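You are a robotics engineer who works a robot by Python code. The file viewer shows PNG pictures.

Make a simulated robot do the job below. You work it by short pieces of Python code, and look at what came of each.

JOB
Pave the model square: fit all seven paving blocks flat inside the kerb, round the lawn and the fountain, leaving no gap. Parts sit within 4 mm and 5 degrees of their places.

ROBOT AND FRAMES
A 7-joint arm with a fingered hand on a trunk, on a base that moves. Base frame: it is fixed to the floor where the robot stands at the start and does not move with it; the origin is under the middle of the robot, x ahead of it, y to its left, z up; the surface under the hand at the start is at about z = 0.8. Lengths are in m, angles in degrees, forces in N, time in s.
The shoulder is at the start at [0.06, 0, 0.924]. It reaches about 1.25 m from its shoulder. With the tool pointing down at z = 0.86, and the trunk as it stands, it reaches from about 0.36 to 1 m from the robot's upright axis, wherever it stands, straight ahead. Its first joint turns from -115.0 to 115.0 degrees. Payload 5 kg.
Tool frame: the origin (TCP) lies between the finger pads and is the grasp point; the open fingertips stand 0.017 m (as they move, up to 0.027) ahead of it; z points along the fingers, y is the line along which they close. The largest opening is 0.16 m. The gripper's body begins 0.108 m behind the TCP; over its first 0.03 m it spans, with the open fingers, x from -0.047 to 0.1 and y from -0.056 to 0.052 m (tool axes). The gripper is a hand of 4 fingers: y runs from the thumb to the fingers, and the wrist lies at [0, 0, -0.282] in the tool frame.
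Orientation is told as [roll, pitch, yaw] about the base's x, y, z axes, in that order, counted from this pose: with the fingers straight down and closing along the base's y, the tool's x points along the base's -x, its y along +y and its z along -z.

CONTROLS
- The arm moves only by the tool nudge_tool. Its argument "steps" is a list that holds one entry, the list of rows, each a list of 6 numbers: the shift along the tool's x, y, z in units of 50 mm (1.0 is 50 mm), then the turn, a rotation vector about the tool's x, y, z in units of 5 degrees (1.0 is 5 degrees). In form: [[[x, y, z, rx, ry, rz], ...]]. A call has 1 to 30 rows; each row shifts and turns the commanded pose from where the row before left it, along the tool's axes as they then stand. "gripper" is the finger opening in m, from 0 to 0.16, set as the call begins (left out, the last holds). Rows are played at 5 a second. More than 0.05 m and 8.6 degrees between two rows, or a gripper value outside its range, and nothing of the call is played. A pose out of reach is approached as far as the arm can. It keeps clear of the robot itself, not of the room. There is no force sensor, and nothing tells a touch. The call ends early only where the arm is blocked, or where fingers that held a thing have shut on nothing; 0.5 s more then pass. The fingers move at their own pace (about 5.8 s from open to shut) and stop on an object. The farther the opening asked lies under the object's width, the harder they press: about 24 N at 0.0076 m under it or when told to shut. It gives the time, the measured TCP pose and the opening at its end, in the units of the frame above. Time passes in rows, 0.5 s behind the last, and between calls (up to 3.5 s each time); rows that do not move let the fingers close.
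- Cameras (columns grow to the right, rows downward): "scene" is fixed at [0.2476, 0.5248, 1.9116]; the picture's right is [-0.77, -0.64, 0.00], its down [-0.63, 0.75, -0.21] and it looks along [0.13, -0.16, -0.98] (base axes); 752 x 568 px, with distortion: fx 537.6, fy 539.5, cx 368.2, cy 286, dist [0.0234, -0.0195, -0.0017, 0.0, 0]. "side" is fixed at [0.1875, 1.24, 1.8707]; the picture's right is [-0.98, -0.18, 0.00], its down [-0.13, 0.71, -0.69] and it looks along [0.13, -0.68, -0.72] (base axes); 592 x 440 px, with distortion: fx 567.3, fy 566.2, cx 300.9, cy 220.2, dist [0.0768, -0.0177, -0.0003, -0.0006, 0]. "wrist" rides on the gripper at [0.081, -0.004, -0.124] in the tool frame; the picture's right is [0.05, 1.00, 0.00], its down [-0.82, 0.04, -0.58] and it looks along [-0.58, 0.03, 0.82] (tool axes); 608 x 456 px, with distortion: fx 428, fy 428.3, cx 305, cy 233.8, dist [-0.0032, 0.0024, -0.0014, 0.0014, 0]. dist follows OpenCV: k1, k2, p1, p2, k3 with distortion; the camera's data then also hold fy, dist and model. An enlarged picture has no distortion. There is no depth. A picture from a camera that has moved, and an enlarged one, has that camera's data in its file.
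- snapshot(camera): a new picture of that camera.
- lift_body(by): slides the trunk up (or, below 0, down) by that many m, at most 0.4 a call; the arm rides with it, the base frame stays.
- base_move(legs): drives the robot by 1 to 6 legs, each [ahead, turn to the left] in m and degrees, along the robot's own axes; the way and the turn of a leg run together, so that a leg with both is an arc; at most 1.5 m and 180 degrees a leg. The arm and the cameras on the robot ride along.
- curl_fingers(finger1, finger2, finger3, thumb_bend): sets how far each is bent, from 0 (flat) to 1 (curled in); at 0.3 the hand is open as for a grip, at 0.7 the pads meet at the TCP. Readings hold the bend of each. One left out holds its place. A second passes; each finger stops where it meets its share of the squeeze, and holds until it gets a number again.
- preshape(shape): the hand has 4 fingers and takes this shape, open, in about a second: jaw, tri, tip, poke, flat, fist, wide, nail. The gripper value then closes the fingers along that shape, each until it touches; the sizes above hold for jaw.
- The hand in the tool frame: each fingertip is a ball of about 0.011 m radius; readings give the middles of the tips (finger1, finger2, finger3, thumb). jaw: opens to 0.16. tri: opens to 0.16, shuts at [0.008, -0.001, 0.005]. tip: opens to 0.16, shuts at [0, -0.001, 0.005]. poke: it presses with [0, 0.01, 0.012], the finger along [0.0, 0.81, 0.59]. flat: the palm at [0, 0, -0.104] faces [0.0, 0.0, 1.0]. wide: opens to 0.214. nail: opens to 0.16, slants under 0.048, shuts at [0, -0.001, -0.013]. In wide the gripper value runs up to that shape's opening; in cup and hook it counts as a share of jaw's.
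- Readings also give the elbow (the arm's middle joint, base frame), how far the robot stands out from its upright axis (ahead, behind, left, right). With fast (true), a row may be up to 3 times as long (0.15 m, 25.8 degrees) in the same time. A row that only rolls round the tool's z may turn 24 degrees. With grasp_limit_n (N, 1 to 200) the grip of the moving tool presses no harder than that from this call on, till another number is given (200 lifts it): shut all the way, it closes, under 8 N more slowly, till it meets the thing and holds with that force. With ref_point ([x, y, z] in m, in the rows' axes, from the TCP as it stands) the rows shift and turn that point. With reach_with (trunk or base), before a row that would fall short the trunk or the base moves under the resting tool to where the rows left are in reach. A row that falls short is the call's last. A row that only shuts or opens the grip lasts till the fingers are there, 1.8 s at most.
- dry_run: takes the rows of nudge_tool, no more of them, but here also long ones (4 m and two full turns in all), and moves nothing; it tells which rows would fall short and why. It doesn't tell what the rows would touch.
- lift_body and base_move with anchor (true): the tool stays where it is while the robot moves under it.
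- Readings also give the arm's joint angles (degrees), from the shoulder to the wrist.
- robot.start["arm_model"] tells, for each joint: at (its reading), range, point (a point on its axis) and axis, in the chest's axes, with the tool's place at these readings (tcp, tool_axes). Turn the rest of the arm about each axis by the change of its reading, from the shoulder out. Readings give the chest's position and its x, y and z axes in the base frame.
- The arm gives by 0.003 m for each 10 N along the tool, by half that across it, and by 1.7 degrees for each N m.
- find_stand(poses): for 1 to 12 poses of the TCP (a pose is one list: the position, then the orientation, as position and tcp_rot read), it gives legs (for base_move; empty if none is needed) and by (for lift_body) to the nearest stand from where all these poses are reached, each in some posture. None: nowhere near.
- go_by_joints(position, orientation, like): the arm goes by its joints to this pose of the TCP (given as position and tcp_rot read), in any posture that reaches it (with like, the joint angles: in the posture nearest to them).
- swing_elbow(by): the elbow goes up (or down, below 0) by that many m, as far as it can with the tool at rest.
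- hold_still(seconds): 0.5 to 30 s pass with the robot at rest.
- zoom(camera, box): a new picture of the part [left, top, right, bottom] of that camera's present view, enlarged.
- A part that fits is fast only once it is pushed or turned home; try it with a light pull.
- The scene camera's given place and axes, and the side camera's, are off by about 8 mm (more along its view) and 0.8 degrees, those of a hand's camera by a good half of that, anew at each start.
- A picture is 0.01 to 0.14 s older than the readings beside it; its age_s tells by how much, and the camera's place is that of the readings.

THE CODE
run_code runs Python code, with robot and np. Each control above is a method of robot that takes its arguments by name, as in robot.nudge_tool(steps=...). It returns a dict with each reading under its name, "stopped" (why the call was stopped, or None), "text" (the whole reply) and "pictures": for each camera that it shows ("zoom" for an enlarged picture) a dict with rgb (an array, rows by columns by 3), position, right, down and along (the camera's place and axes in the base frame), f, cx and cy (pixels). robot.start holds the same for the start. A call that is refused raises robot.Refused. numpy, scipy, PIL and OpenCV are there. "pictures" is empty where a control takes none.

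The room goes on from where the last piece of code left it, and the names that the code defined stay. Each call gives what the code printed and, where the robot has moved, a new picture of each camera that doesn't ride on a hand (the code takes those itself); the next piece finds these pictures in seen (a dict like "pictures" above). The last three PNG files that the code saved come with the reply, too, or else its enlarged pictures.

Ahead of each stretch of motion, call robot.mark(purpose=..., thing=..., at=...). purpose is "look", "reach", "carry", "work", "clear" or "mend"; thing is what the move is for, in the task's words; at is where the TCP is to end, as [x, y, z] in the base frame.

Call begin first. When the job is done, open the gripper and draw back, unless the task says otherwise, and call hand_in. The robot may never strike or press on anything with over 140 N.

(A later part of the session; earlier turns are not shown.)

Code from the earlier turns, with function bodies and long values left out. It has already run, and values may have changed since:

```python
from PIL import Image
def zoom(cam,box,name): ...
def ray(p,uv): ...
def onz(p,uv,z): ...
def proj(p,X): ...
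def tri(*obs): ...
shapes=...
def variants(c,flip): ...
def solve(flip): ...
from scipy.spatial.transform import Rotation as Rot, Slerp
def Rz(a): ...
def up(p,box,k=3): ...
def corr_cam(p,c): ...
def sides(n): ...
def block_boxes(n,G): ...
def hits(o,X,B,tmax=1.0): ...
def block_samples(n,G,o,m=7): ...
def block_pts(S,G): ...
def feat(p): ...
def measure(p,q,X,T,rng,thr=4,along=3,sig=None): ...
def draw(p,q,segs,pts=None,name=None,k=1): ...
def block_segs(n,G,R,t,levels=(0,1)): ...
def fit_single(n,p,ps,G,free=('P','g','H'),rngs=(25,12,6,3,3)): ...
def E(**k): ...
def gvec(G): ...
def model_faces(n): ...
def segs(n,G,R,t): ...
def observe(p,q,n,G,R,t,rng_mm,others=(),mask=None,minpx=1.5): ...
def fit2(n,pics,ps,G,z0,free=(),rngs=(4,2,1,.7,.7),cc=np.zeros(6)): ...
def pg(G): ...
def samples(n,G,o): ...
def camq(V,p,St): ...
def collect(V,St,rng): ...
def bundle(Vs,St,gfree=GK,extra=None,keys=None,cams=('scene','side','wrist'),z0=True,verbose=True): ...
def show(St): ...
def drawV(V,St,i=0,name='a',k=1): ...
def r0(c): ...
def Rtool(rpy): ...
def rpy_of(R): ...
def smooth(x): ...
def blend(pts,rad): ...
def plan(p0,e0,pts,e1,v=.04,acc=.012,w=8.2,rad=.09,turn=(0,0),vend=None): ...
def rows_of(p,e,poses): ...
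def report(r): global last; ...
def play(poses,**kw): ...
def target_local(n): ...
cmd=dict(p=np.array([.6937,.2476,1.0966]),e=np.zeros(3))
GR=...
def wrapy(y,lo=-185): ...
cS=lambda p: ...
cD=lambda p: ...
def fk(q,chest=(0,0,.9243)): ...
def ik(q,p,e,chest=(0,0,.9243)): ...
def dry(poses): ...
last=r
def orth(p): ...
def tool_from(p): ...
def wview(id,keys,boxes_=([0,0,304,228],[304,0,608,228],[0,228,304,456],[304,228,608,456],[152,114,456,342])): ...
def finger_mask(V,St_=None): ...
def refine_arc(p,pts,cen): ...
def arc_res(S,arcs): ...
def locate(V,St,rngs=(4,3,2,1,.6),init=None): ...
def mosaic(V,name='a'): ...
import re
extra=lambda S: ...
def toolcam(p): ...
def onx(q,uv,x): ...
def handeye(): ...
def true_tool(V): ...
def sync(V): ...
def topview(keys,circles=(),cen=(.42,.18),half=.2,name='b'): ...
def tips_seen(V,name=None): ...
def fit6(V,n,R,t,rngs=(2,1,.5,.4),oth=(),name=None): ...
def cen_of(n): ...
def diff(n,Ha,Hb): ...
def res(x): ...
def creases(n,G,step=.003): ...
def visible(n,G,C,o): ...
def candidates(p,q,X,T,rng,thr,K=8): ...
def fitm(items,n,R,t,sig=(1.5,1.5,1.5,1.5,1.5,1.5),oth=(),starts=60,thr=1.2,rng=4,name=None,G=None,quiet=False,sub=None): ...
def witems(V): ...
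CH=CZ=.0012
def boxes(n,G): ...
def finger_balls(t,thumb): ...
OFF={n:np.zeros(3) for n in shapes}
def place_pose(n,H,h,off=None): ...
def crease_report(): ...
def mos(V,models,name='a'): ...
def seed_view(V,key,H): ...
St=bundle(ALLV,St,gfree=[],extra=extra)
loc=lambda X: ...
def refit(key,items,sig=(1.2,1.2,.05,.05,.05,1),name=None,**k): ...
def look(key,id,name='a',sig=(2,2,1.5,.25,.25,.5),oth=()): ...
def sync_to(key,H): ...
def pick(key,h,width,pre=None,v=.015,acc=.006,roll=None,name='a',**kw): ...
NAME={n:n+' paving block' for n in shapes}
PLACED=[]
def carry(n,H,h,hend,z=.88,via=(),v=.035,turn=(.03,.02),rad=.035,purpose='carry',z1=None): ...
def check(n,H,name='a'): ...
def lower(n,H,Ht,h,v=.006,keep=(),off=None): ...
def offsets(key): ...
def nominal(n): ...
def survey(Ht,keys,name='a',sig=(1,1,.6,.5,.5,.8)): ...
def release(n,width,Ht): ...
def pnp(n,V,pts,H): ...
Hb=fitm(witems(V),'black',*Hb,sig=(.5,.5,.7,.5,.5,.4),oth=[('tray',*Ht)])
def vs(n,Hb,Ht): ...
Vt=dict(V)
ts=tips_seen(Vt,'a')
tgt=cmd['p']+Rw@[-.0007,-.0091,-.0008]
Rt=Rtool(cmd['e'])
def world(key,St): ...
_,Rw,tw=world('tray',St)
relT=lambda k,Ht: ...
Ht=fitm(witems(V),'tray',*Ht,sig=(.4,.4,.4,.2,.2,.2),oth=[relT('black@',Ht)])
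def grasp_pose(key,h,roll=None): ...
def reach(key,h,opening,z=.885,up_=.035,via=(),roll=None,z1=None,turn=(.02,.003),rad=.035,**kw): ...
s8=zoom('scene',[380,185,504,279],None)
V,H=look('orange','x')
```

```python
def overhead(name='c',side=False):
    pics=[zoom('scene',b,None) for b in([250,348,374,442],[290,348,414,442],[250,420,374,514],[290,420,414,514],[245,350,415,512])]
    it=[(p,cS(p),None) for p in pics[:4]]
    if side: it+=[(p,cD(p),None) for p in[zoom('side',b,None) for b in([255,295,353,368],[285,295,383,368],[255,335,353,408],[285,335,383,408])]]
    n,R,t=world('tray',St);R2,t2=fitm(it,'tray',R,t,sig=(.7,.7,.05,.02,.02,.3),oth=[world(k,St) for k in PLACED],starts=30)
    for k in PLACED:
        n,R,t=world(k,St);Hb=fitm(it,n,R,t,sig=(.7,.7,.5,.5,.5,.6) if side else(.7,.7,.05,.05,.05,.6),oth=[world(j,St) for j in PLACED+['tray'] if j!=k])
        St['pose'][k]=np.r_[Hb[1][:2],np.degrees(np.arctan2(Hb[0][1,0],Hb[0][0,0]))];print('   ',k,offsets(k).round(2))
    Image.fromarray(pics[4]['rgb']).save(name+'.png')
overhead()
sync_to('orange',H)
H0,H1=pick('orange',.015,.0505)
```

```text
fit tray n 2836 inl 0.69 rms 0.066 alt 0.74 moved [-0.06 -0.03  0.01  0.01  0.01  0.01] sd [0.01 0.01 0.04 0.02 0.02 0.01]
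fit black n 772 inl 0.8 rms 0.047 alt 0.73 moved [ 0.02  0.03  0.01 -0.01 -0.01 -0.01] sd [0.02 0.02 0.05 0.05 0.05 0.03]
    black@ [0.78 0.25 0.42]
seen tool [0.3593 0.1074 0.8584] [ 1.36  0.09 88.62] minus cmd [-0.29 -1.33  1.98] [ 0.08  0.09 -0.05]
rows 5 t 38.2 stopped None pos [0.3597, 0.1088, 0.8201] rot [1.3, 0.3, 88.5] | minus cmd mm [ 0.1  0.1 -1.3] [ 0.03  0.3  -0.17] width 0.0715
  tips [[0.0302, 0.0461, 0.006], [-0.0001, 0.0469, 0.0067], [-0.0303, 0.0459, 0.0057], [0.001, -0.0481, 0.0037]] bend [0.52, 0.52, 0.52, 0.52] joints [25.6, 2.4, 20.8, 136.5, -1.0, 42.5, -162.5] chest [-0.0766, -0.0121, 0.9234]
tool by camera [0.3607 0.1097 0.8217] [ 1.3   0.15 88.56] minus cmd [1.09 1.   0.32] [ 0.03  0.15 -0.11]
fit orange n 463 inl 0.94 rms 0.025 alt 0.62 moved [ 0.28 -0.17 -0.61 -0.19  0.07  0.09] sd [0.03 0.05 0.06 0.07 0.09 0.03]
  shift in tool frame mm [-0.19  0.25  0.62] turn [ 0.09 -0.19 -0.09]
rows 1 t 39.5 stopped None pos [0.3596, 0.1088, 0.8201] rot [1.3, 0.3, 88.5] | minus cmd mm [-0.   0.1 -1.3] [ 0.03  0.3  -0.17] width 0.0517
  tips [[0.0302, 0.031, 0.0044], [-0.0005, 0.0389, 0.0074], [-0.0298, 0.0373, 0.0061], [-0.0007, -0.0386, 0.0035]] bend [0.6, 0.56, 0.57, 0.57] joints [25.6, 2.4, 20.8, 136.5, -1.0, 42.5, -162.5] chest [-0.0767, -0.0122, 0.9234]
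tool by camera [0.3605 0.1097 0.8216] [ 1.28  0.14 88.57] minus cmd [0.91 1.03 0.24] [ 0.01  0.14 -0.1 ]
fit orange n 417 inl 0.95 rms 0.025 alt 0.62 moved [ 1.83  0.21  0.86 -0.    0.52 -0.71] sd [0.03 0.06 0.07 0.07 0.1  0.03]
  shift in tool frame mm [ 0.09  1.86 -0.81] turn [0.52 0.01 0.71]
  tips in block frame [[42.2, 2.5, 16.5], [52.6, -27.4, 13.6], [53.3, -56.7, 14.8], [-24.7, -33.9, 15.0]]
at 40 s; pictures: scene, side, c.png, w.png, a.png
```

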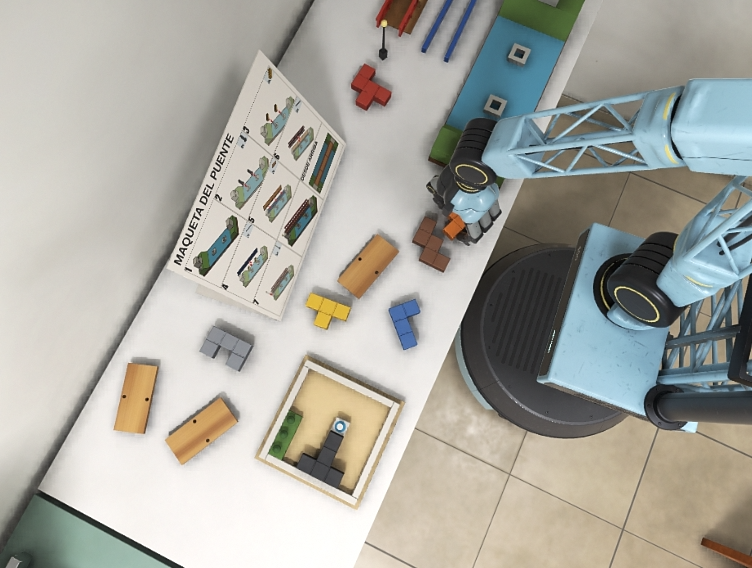

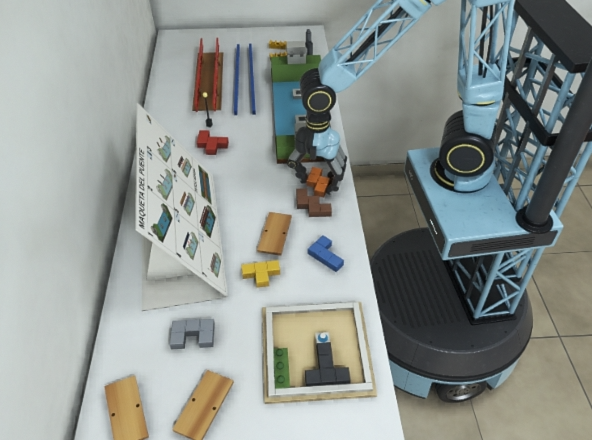

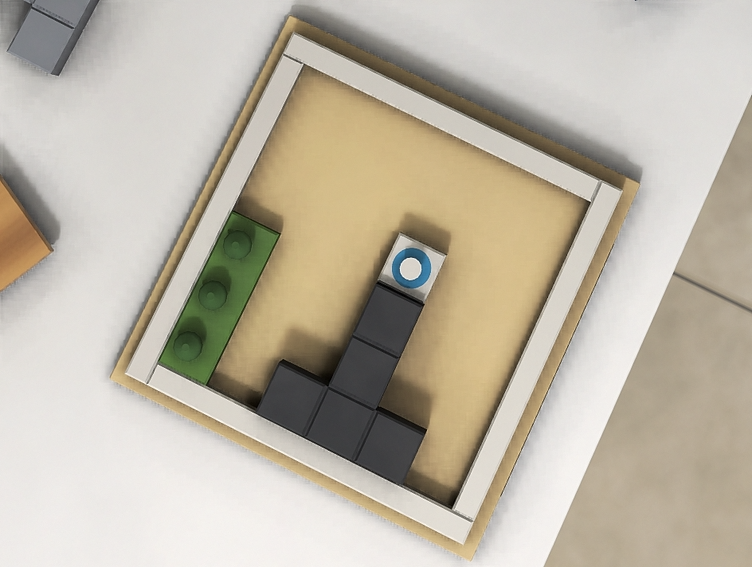

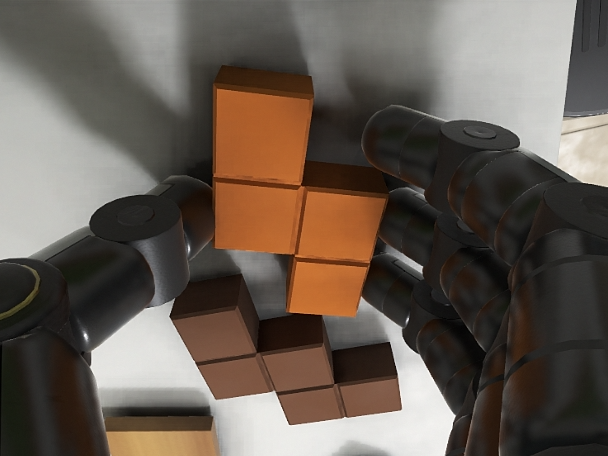

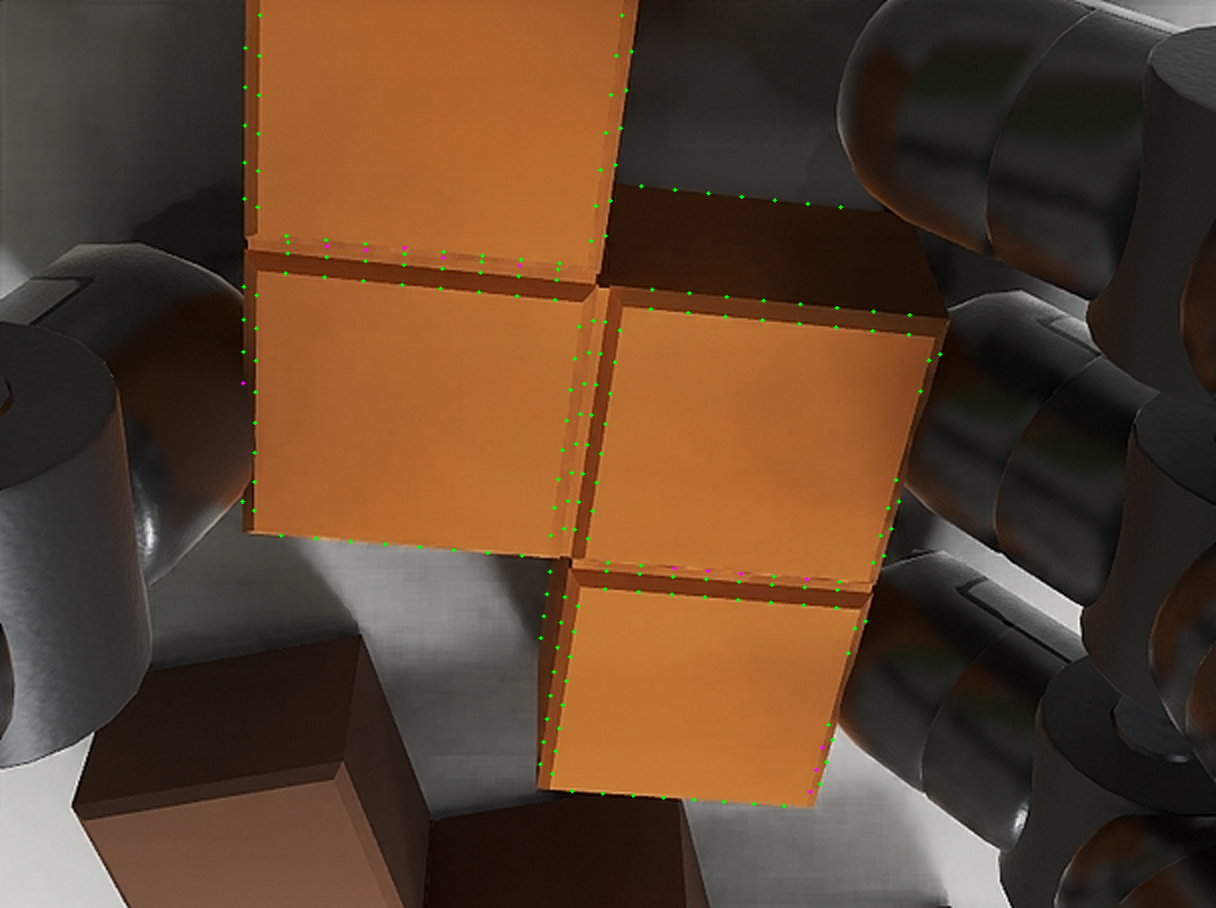

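```python
TILT={n:np.zeros(3) for n in shapes}
def block_in_tray(n,h,off=None,tilt=None):
    off=OFF[n] if off is None else off;tilt=TILT[n] if tilt is None else tilt
    tl,k=target_local(n);c=cen_of(n);Rb=Rot.from_rotvec(np.radians(tilt)).as_matrix()@Rz(k+off[2])
    return Rb,tl*.03+Rz(k)@c+[off[0]/1000,off[1]/1000,St['G']['hb']+CZ+h]-Rb@c
def place_pose(n,H,h,off=None):
    Rb,tb=block_in_tray(n,h,off);_,Rt,tt=world('tray',St)
    R=Rt@Rb@H[0].T;e=rpy_of(R);e[2]=wrapy(e[2]);return Rt@tb+tt-R@H[1],e
def solids():
    """chamfered boxes in the tray frame: name,R,centre,half"""
    G=St['G'];hb=G['hb'];I=np.eye(3);a,b=G['a'],G['b'];m=(a+b)/2;w=(b-a)/2;_,Rw,tw=world('tray',St)
    out=[('kerb '+s,I,np.array([x*m,y*m,hb]),np.array([w if x else b,w if y else b,.0108])) for s,x,y in(('R',1,0),('L',-1,0),('up',0,1),('down',0,-1))]
    out+=[('lawn',I,np.array([-.075,-.045,hb]),np.array([.0145,.0445,.0108])),('fountain',I,np.array([.015,.015,hb]),np.array([.0145,.0145,.0142])),('pillar',I,np.array([.015,.015,hb]),np.array([.007,.007,.0233]))]
    out+=[('bush',I,np.array([-.078,y,hb]),np.array([.006,.006,.0254])) for y in(-.0145,-.0445,-.0745)]
    for k in PLACED:
        n,R,t=world(k,St);R=Rw.T@R;t=Rw.T@(t-tw)
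        out+=[(n,R,R@np.array([c*.03,-r*.03,.0098])+t,np.array([.0145,.0145,.011])) for r,c in shapes[n]]
    return out
def sdf(X,R,c,h):
    d=abs((X-c)@R)-h
    return np.max([np.where(d.max(1)>0,np.linalg.norm(np.maximum(d,0),axis=1),d.max(1)),(d[:,0]+d[:,2]+CH)/2**.5,(d[:,1]+d[:,2]+CH)/2**.5],0)
def skin(n):
    P=[]
    for mid,nv in sides(n):
        t=np.array([-nv[1],nv[0],0])
        for s in(-.0145,-.012,0,.012,.0145):
            x=mid*.03-nv*.0005+t*s;P+=[x+[0,0,z] for z in np.linspace(0,.0196,15)]+[x-nv*CH-t*np.sign(s)*CH-[0,0,CZ]]
    return np.array(P)
def clear(n,Rb,tb,H=None,tips=None):
    X=skin(n)@Rb.T+tb;o={};f={}
    for nm,R,c,h in solids():
        d=sdf(X,R,c,h).min()*1000;o[nm]=min(o.get(nm,99),d)
        if H is not None:
            d=(sdf(((tips-H[1])@H[0])@Rb.T+tb,R,c,h).min()-.011)*1000;f[nm]=min(f.get(nm,99),d)
    print('  block gaps',{k:round(float(v),2) for k,v in o.items() if v<5},'tip gaps',{k:round(float(v),1) for k,v in f.items() if v<6})
def check(n,H,name='a'):
    V=wview('x',['tray']);H2=fitm(witems(V),n,*H,sig=(.9,.9,1,1,1,.7));V['inl']=(abs(fitm.last[1])<2*fitm.last[5]).mean();diff(n,H,H2)
    Rt=Rtool(cmd['e']);tf=lambda R,t:(Rt.T@R,Rt.T@(t-cmd['p']))
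    oth=[(n,*H2)]+[(world(k,St)[0],*tf(*world(k,St)[1:])) for k in PLACED]
    _,Rw,tw=world('tray',St);Ht=fitm(witems(V),'tray',*tf(Rw,tw),sig=(1.5,1.5,1.2,.3,.3,.4),oth=oth,starts=150)
    mos(V,[('tray',*Ht),(n,*H2)]+[relT(k,Ht) for k in PLACED],name);vs(n,H2,Ht)
    clear(n,Ht[0].T@H2[0],Ht[0].T@(H2[1]-Ht[1]),H2,V['tips'])
    return V,H2,Ht
def vs(n,Hb,Ht):
    tl,k=target_local(n);c=cen_of(n);Rr=Ht[0].T@Hb[0];tr=Ht[0].T@(Hb[0]@c+Hb[1]-Ht[1])-(tl*.03+Rz(k)@c)-[0,0,St['G']['hb']+CZ]
    print(n,'vs place: mm',(tr*1000).round(2),'turn',np.degrees(Rot.from_matrix(Rr@Rz(-k)).as_rotvec()).round(2))
def survey(Ht,keys,name='a',sig=(1,1,.6,.5,.5,.8)):
    V=wview('x',['tray']);_,Rw,tw=world('tray',St);oth=lambda ex:[relT(k,Ht) for k in PLACED if k!=ex]
    Ht=fitm(witems(V),'tray',*Ht,sig=(.7,.7,.7,.2,.2,.2),oth=oth(None))
    for key in keys:
        n,R,t=relT(key,Ht);H=fitm(witems(V),n,R,t,sig=sig,oth=oth(key)+[('tray',*Ht)],starts=120);vs(n,H,Ht)
        R=Rw@Ht[0].T@H[0];t=Rw@Ht[0].T@(H[1]-Ht[1])+tw;St['pose'][key]=np.r_[t[:2],np.degrees(np.arctan2(R[1,0],R[0,0]))]
    mos(V,[('tray',*Ht)]+oth(None),name);return Ht
TILT['orange']=np.array([0,7.6,0]);OFF['orange']=np.array([.5,.2,.2]);tips=np.array(last['fingertips'])
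for h in(.024,.018,.012):
    clear('orange',*block_in_tray('orange',h),H1,tips)
clear('orange',*block_in_tray('orange',0,tilt=np.zeros(3)))
sync_to('orange',H0)
carry('orange',H1,.025,.012,z=.88,via=[[.335,.3,.88]],v=.04)
V,H2,Ht=check('orange',H1)
```

```text
block gaps {'black': 3.28} tip gaps {}
  block gaps {'kerb R': 4.52, 'kerb down': 4.94, 'black': 0.62} tip gaps {'kerb R': 5.9}
  block gaps {'kerb R': 0.61, 'kerb down': 1.29, 'fountain': 3.83, 'black': 0.62} tip gaps {'kerb R': -0.1, 'black': 0.3}
  block gaps {'kerb R': 0.34, 'kerb down': 1.2, 'fountain': 1.62, 'black': 0.62} tip gaps {}
seen tool [0.3599 0.1086 0.822 ] [ 1.36  0.19 88.58] minus cmd [ 0.29 -0.12  0.61] [ 0.09  0.19 -0.09]
rows 20 t 44.0 stopped None pos [0.204, 0.6464, 0.8527] rot [-5.8, 0.7, 109.4] | minus cmd mm [-1.2 -0.2 -2.6] [-0.1  -0.09 -0.15] width 0.0524
  tips [[0.0303, 0.035, 0.005], [-0.0005, 0.0389, 0.0074], [-0.0298, 0.0373, 0.0061], [-0.0006, -0.0393, 0.0045]] bend [0.58, 0.56, 0.57, 0.57] joints [-24.9, 30.3, 37.8, 98.1, -27.9, 57.9, -105.9] chest [-0.0767, -0.012, 0.9234]
tool by camera [0.2043 0.6465 0.854 ] [ -5.76   0.65 109.48] minus cmd [-0.88 -0.13 -1.33] [-0.06 -0.14 -0.06]
fit orange n 432 inl 0.94 rms 0.024 alt 0.66 moved [-0.85 -0.2  -0.52 -0.51 -0.3   0.13] sd [0.03 0.05 0.07 0.07 0.1  0.03]
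  shift in tool frame mm [-0.13 -0.88  0.49] turn [-0.26 -0.52 -0.15]
fit tray n 218 inl 0.9 rms 0.056 alt 0.72 moved [-0.96 -0.4   1.38 -0.09  0.05 -0.01] sd [0.02 0.04 0.07 0.05 0.04 0.03]
orange vs place: mm [ 0.52  0.36 23.21] turn [-0.4   7.25  0.38]
  block gaps {'black': 2.95} tip gaps {}
at 44 s; pictures: scene, side, w.png, a.png
```

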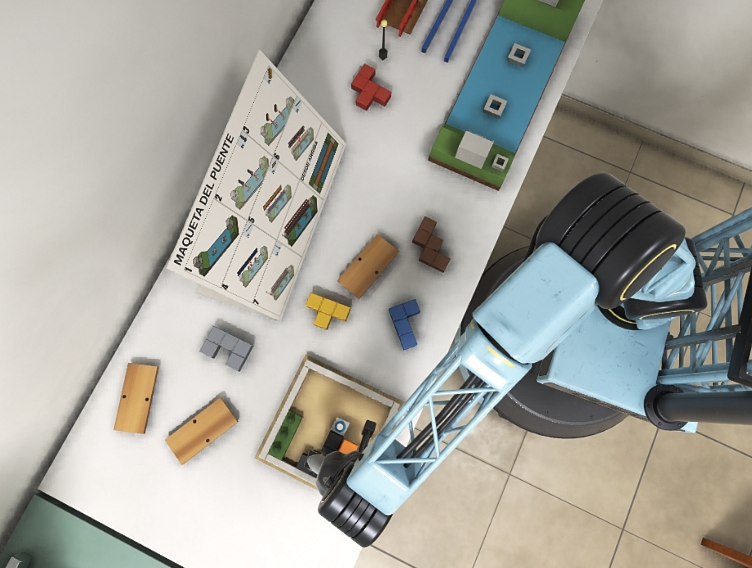

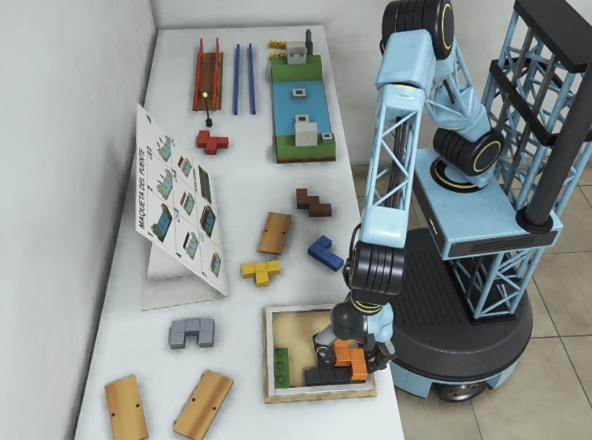

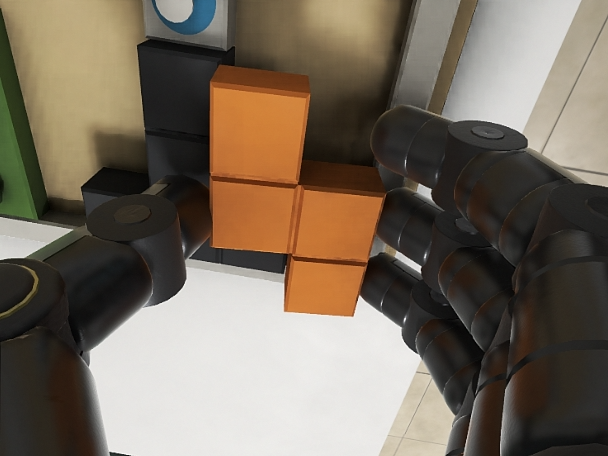

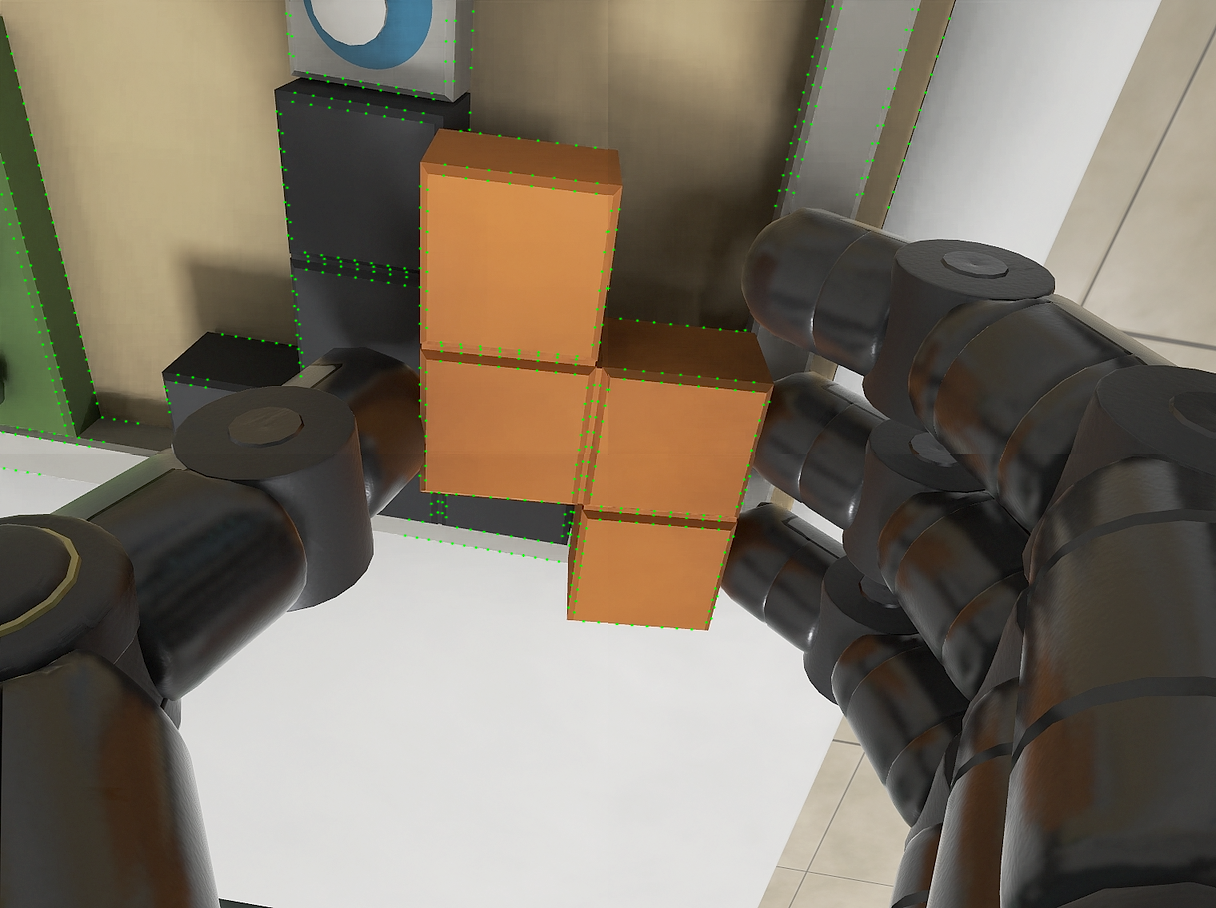

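```python
def lower(n,H,Ht,h,v=.005,off=None,tol=(.8,.8,.3),bias=(0,0)):
    sync_to('tray',Ht);pp,pe=place_pose(n,H,h,off);c=H[0]@cen_of(n)+H[1];goal=pp+Rtool(pe)@c
    pe=np.where(abs(pe-cmd['e'])>np.array(tol),pe,cmd['e']);pp=goal-Rtool(pe)@c+Rw@np.r_[bias,0]/1000
    d=cmd['p'][2]-pp[2]
    pts=[np.r_[pp[:2],cmd['p'][2]-.003],pp] if d>.006 else [pp]
    play(plan(cmd['p'],cmd['e'],pts,pe,v=v,acc=.003,rad=.002,turn=(0,max(0,d-.005))))
lower('orange',H2,Ht,.0117)
V,H2,Ht=check('orange',H2)
```

```text
seen tool [0.2044 0.646  0.854 ] [ -5.64   0.87 109.56] minus cmd [-0.81 -0.55 -1.39] [0.06 0.08 0.01]
rows 4 t 44.9 stopped None pos [0.2037, 0.646, 0.8459] rot [-6.2, 0.5, 109.5] | minus cmd mm [-0.7 -0.2  3.5] [-0.56 -0.37 -0.06] width 0.0525
  tips [[0.0303, 0.035, 0.005], [-0.0005, 0.0389, 0.0074], [-0.0298, 0.0373, 0.0061], [-0.0006, -0.0393, 0.0045]] bend [0.58, 0.56, 0.57, 0.57] joints [-25.2, 30.6, 37.4, 98.7, -28.6, 56.8, -105.3] chest [-0.0768, -0.0122, 0.9236]
tool by camera [0.2049 0.6465 0.8465] [ -6.14   0.55 109.52] minus cmd [0.5  0.33 4.06] [-0.5  -0.32 -0.04]
fit orange n 431 inl 0.95 rms 0.026 alt 0.65 moved [ 0.06 -0.02  0.01 -0.06 -0.02  0.02] sd [0.03 0.05 0.07 0.07 0.1  0.03]
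  shift in tool frame mm [-0.02  0.06 -0.01] turn [-0.02 -0.06 -0.03]
fit tray n 190 inl 0.95 rms 0.061 alt 0.71 moved [ 1.01 -0.33 -3.07  0.12 -0.24  0.03] sd [0.02 0.04 0.07 0.05 0.05 0.05]
orange vs place: mm [-0.36  0.54 14.6 ] turn [-0.57  7.46  0.37]
  block gaps {'kerb R': 2.79, 'kerb down': 3.18, 'fountain': 4.75, 'black': -0.07} tip gaps {'kerb R': 2.8, 'black': 2.5}
at 45 s; pictures: scene, side, w.png, a.png
```

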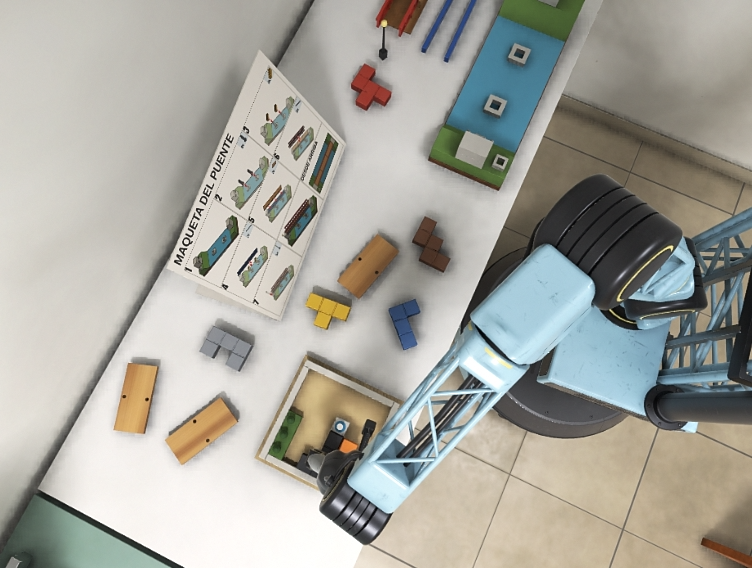

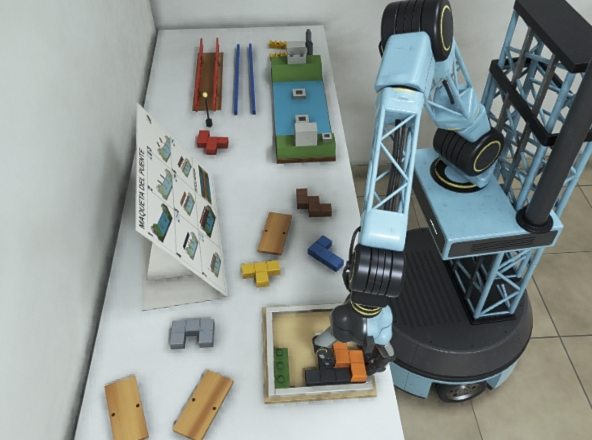

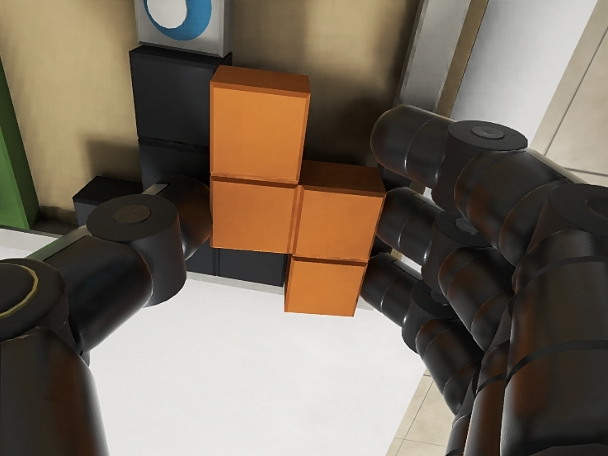

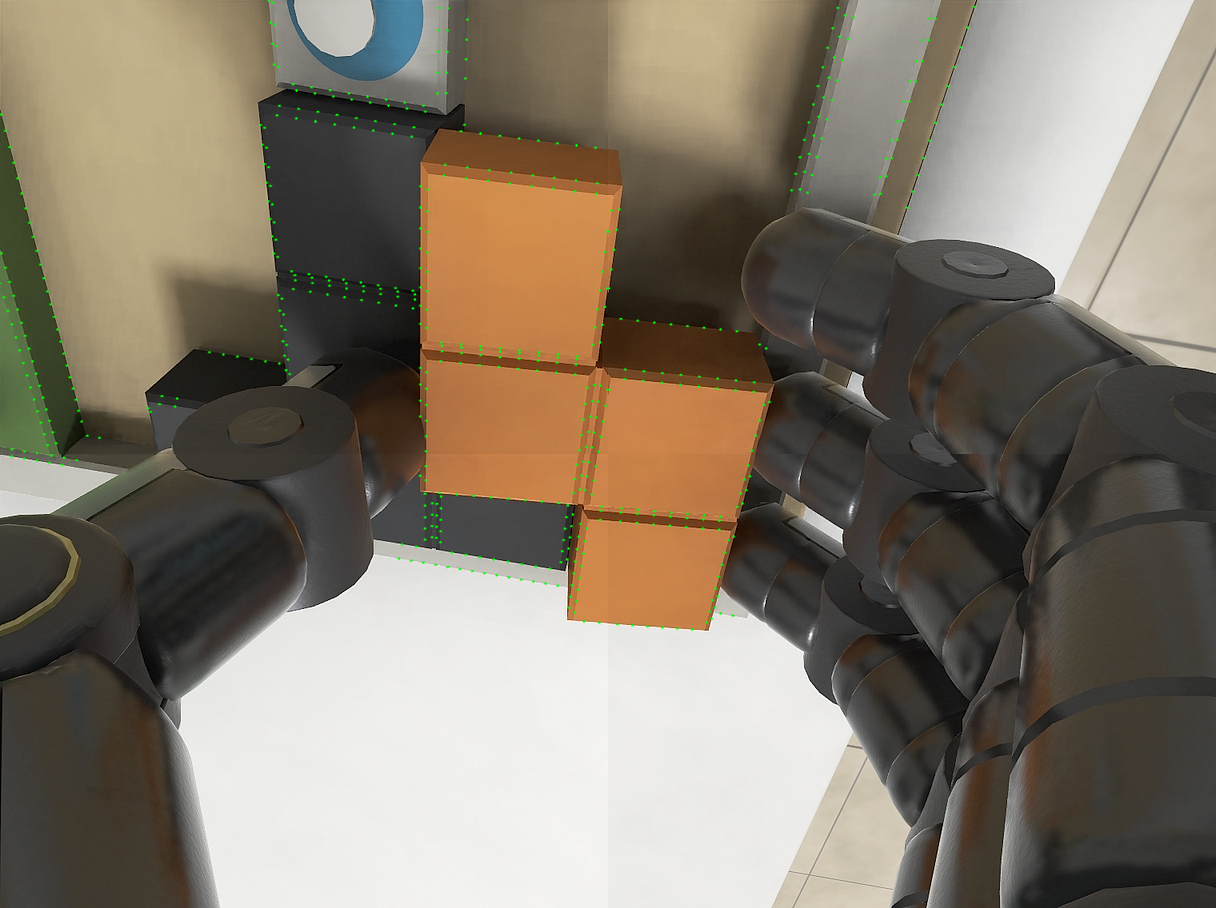

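```python
lower('orange',H2,Ht,.0114,off=np.array([.3,.3,.37]))
V,H2,Ht=check('orange',H2)
d=Ht[0].T@(H2[0]@cen_of('orange')+H2[1]-Ht[1]);Rb,tb=block_in_tray('orange',.0117);d=(d-Rb@cen_of('orange')-tb)*1000;print(d)
if abs(d[:2]).max()<1 and d[2]<1.3: Ht=release('orange',.070,Ht)
```

```text
seen tool [0.2053 0.646  0.8453] [ -5.89   0.78 109.53] minus cmd [ 0.91 -0.17  2.89] [-0.25 -0.09 -0.03]
rows 3 t 45.7 stopped None pos [0.2039, 0.6474, 0.8445] rot [-6.7, 0.6, 109.4] | minus cmd mm [-0.7  1.3  2.4] [-0.81 -0.18 -0.13] width 0.0526
  tips [[0.0303, 0.035, 0.005], [-0.0005, 0.0389, 0.0074], [-0.0298, 0.0373, 0.0061], [-0.0006, -0.0393, 0.0045]] bend [0.58, 0.56, 0.57, 0.57] joints [-25.5, 30.5, 37.1, 98.9, -29.1, 56.3, -104.8] chest [-0.0769, -0.0125, 0.9235]
tool by camera [0.2048 0.6471 0.8449] [ -6.77   0.49 109.47] minus cmd [0.21 1.04 2.77] [-0.89 -0.29 -0.06]
fit orange n 428 inl 0.96 rms 0.027 alt 0.65 moved [ 0.15 -0.01  0.03 -0.08  0.07  0.06] sd [0.03 0.05 0.07 0.07 0.1  0.03]
  shift in tool frame mm [-0.03  0.14 -0.02] turn [ 0.08 -0.07 -0.06]
fit tray n 190 inl 0.91 rms 0.058 alt 0.72 moved [ 1.03  0.05 -3.2   0.1  -0.55  0.07] sd [0.02 0.04 0.07 0.05 0.05 0.05]
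orange vs place: mm [-0.4   0.2  14.09] turn [-0.74  8.09  0.36]
  block gaps {'kerb R': 2.23, 'kerb down': 2.44, 'fountain': 4.75, 'black': -0.11} tip gaps {'kerb R': 1.9, 'black': 2.4}
[-0.9036  0.003   2.386 ]
at 46 s; pictures: scene, side, w.png, a.png
```

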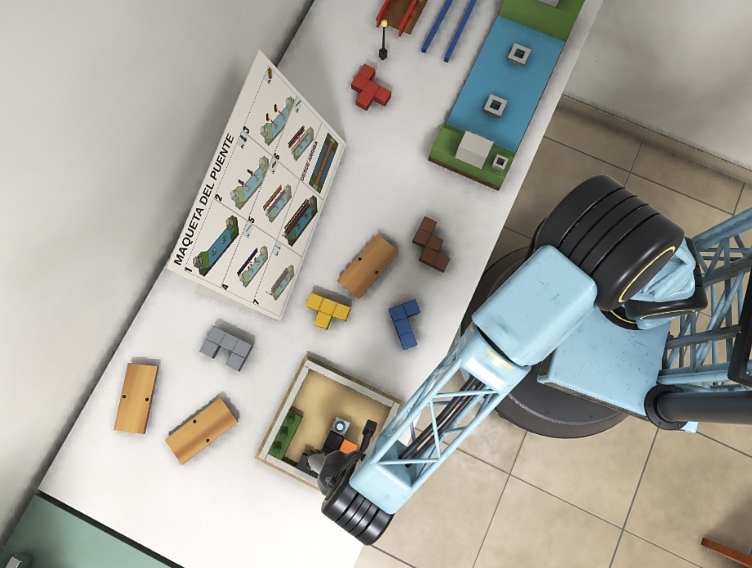

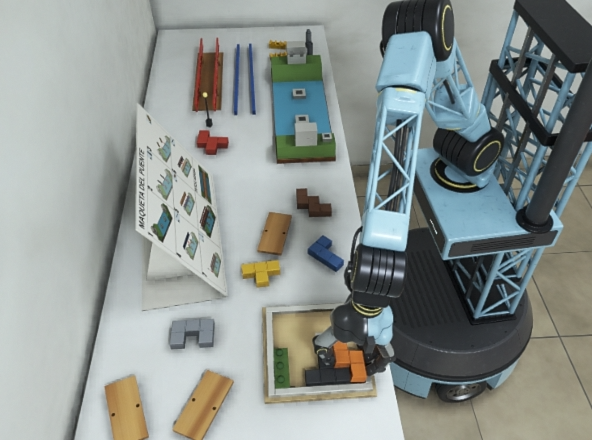

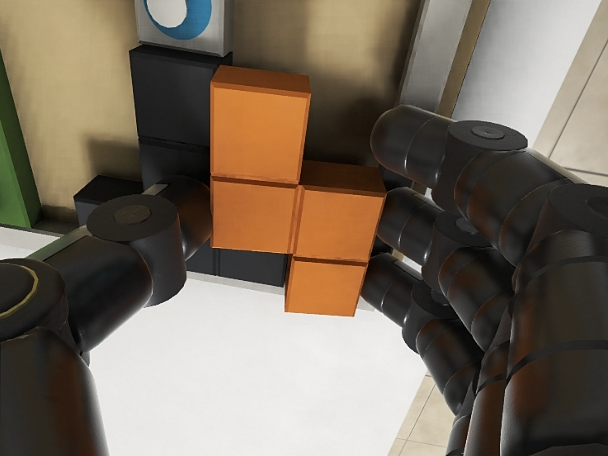

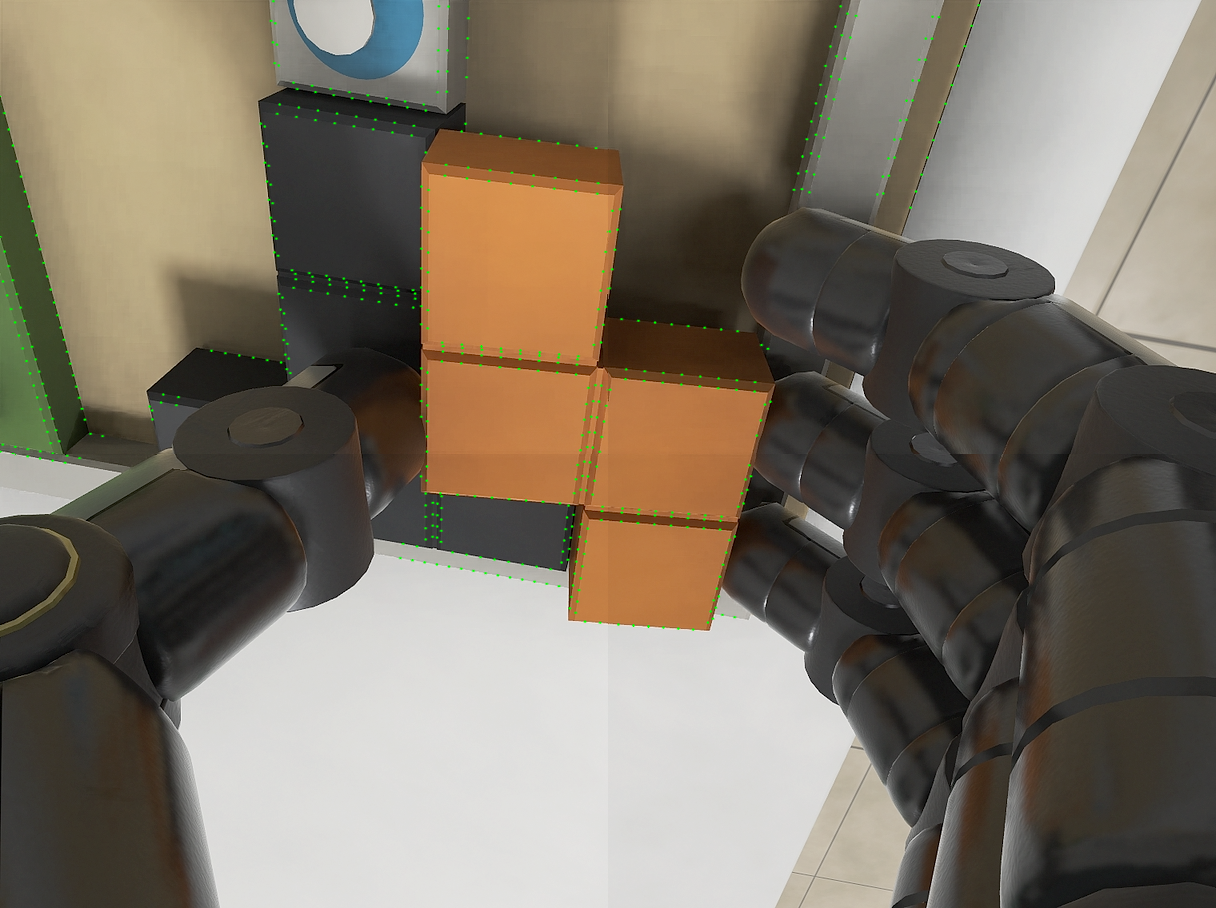

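```python
RAD=np.array([.011,.011,.011,.0132])
def clear(n,Rb,tb,H=None,tips=None):
    X=skin(n)@Rb.T+tb;o={};f={}
    for nm,R,c,h in solids():
        d=sdf(X,R,c,h).min()*1000;o[nm]=min(o.get(nm,99),d)
        if H is not None:
            d=(sdf(((tips-H[1])@H[0])@Rb.T+tb,R,c,h)-RAD).min()*1000;f[nm]=min(f.get(nm,99),d)
    print('  block gaps',{k:round(float(v),2) for k,v in o.items() if v<5},'tip gaps',{k:round(float(v),1) for k,v in f.items() if v<6});clear.last=(o,f)
cmd['p']=cmd['p']-np.array([.91,-.17,2.89])/1000;cmd['e']=cmd['e']+[.25,.09,.03]
TILT['orange']=np.array([-.4,9.5,0]);OFF['orange']=np.array([.3,.3,.35])
clear('orange',*block_in_tray('orange',.014),H2,V['tips'])
pp,pe=place_pose('orange',H2,.014);print((pp-cmd['p'])*1000,pe-cmd['e'])
play(plan(cmd['p'],cmd['e'],[pp],pe,v=.005,acc=.005))
V,H2,Ht=check('orange',H2)
```

```text
block gaps {'kerb R': 1.28, 'kerb down': 1.74, 'black': 0.57} tip gaps {'kerb R': 0.8, 'black': 1.0}
[ 0.3644 -0.2297  5.4043] [-2.1876  0.3268 -0.1777]
rows 3 t 46.6 stopped None pos [0.2036, 0.6467, 0.8452] rot [-8.2, 1.2, 109.3] | minus cmd mm [-0.4  0.7  0.6] [-0.38  0.01 -0.08] width 0.0526
  tips [[0.0303, 0.035, 0.005], [-0.0005, 0.0389, 0.0074], [-0.0298, 0.0373, 0.0061], [-0.0006, -0.0393, 0.0045]] bend [0.58, 0.56, 0.57, 0.57] joints [-26.5, 30.0, 36.5, 99.3, -30.4, 56.4, -103.5] chest [-0.0769, -0.0119, 0.9233]
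tool by camera [0.205  0.6472 0.8482] [ -8.08   1.16 109.43] minus cmd [0.95 1.19 3.52] [-0.26 -0.04  0.05]
fit orange n 430 inl 0.95 rms 0.026 alt 0.65 moved [-0.04  0.02 -0.    0.14 -0.2  -0.  ] sd [0.03 0.05 0.07 0.07 0.1  0.03]
  shift in tool frame mm [ 0.02 -0.04  0.  ] turn [-0.21  0.12  0.  ]
fit tray n 201 inl 0.95 rms 0.058 alt 0.74 moved [ 0.86  0.09 -0.12  0.04  0.13 -0.05] sd [0.02 0.04 0.07 0.05 0.04 0.04]
orange vs place: mm [-0.62  0.29 14.29] turn [-0.27  9.17  0.38]
  block gaps {'kerb R': 2.17, 'kerb down': 2.02, 'black': -0.34} tip gaps {'kerb R': 1.2, 'black': 1.2}
at 47 s; pictures: scene, side, w.png, a.png
```

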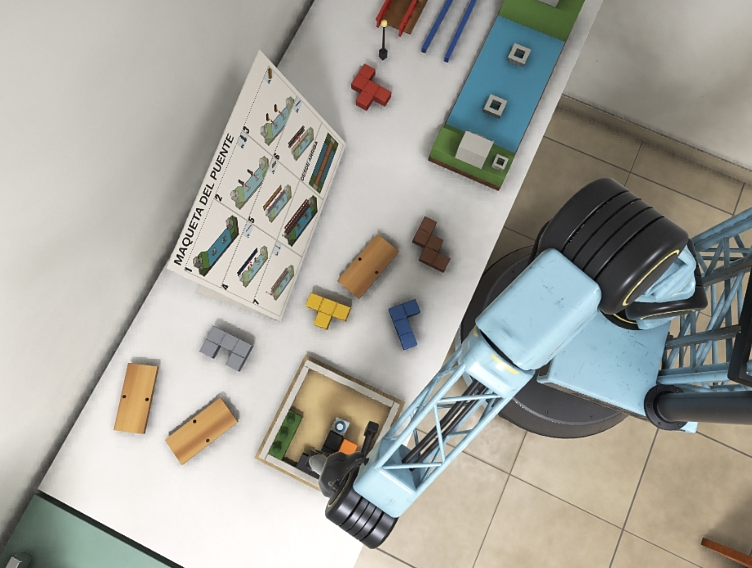

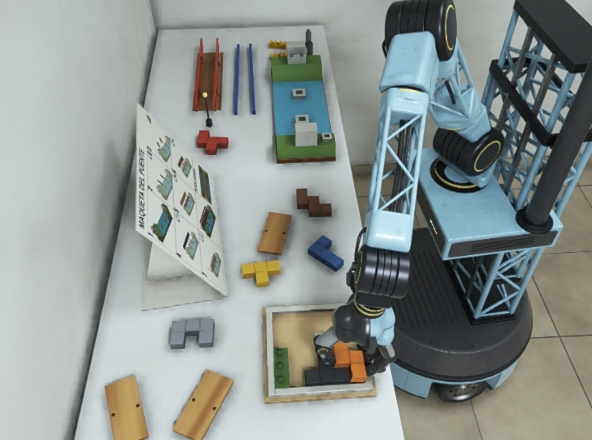

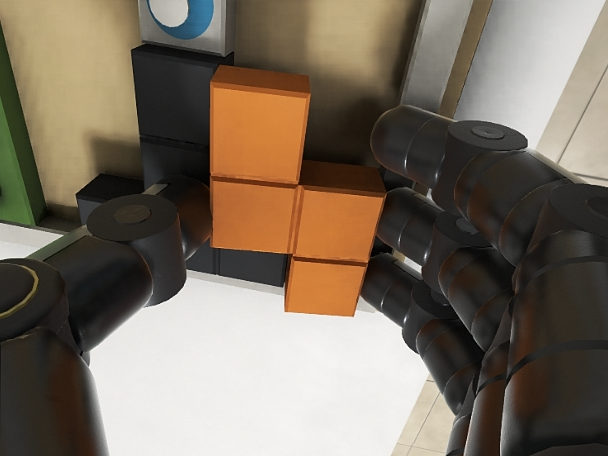

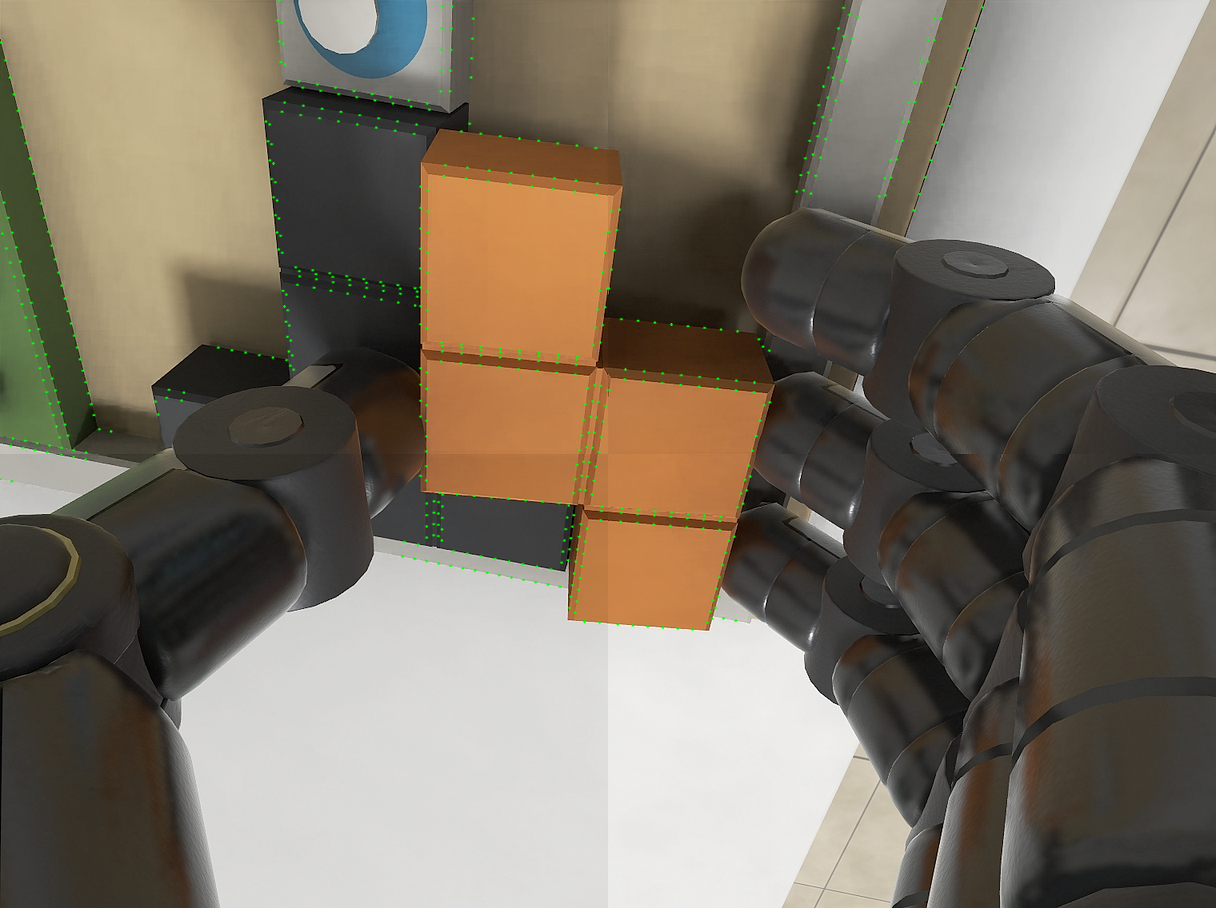

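```python
Ht=release('orange',.071,Ht);Ht=survey(Ht,['black@'])
```

```text
rows 1 t 48.2 stopped None pos [0.2037, 0.6465, 0.8453] rot [-8.2, 1.3, 109.2] | minus cmd mm [-0.3  0.5  0.7] [-0.38  0.11 -0.18] width 0.0701
  tips [[0.0299, 0.0464, 0.0064], [-0.0008, 0.0465, 0.0065], [-0.0302, 0.0451, 0.0062], [-0.0006, -0.0479, 0.0047]] bend [0.52, 0.52, 0.53, 0.53] joints [-26.5, 30.0, 36.4, 99.3, -30.4, 56.4, -103.4] chest [-0.0767, -0.012, 0.9234]
tool by camera [0.2051 0.6471 0.8483] [ -8.13   1.17 109.39] minus cmd [1.02 1.11 3.61] [-0.31 -0.03  0.01]
fit tray n 382 inl 0.95 rms 0.046 alt 0.75 moved [ 0.74 -0.81 -1.04 -0.18 -0.38  0.02] sd [0.02 0.04 0.06 0.04 0.03 0.02]
fit orange n 437 inl 0.89 rms 0.022 alt 0.64 moved [-1.05  0.22  0.15  0.11 -0.03  0.54] sd [0.04 0.06 0.08 0.08 0.11 0.04]
orange vs place: mm [-1.05  0.22  0.15] turn [ 0.11 -0.03  0.54]
tool by camera [0.2051 0.6471 0.8483] [ -8.13   1.17 109.39] minus cmd [1.02 1.11 3.61] [-0.31 -0.03  0.01]
fit tray n 383 inl 0.95 rms 0.045 alt 0.52 moved [ 0.   -0.01 -0.03 -0.01 -0.02  0.  ] sd [0.02 0.04 0.06 0.04 0.03 0.02]
fit black n 316 inl 0.91 rms 0.03 alt 0.77 moved [-1.4   0.11  0.08  0.16 -0.04  0.23] sd [0.06 0.09 0.11 0.1  0.12 0.06]
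black vs place: mm [-0.62  0.35  0.08] turn [ 0.16 -0.04  0.65]
at 48 s; pictures: scene, side, w.png, a.png
```

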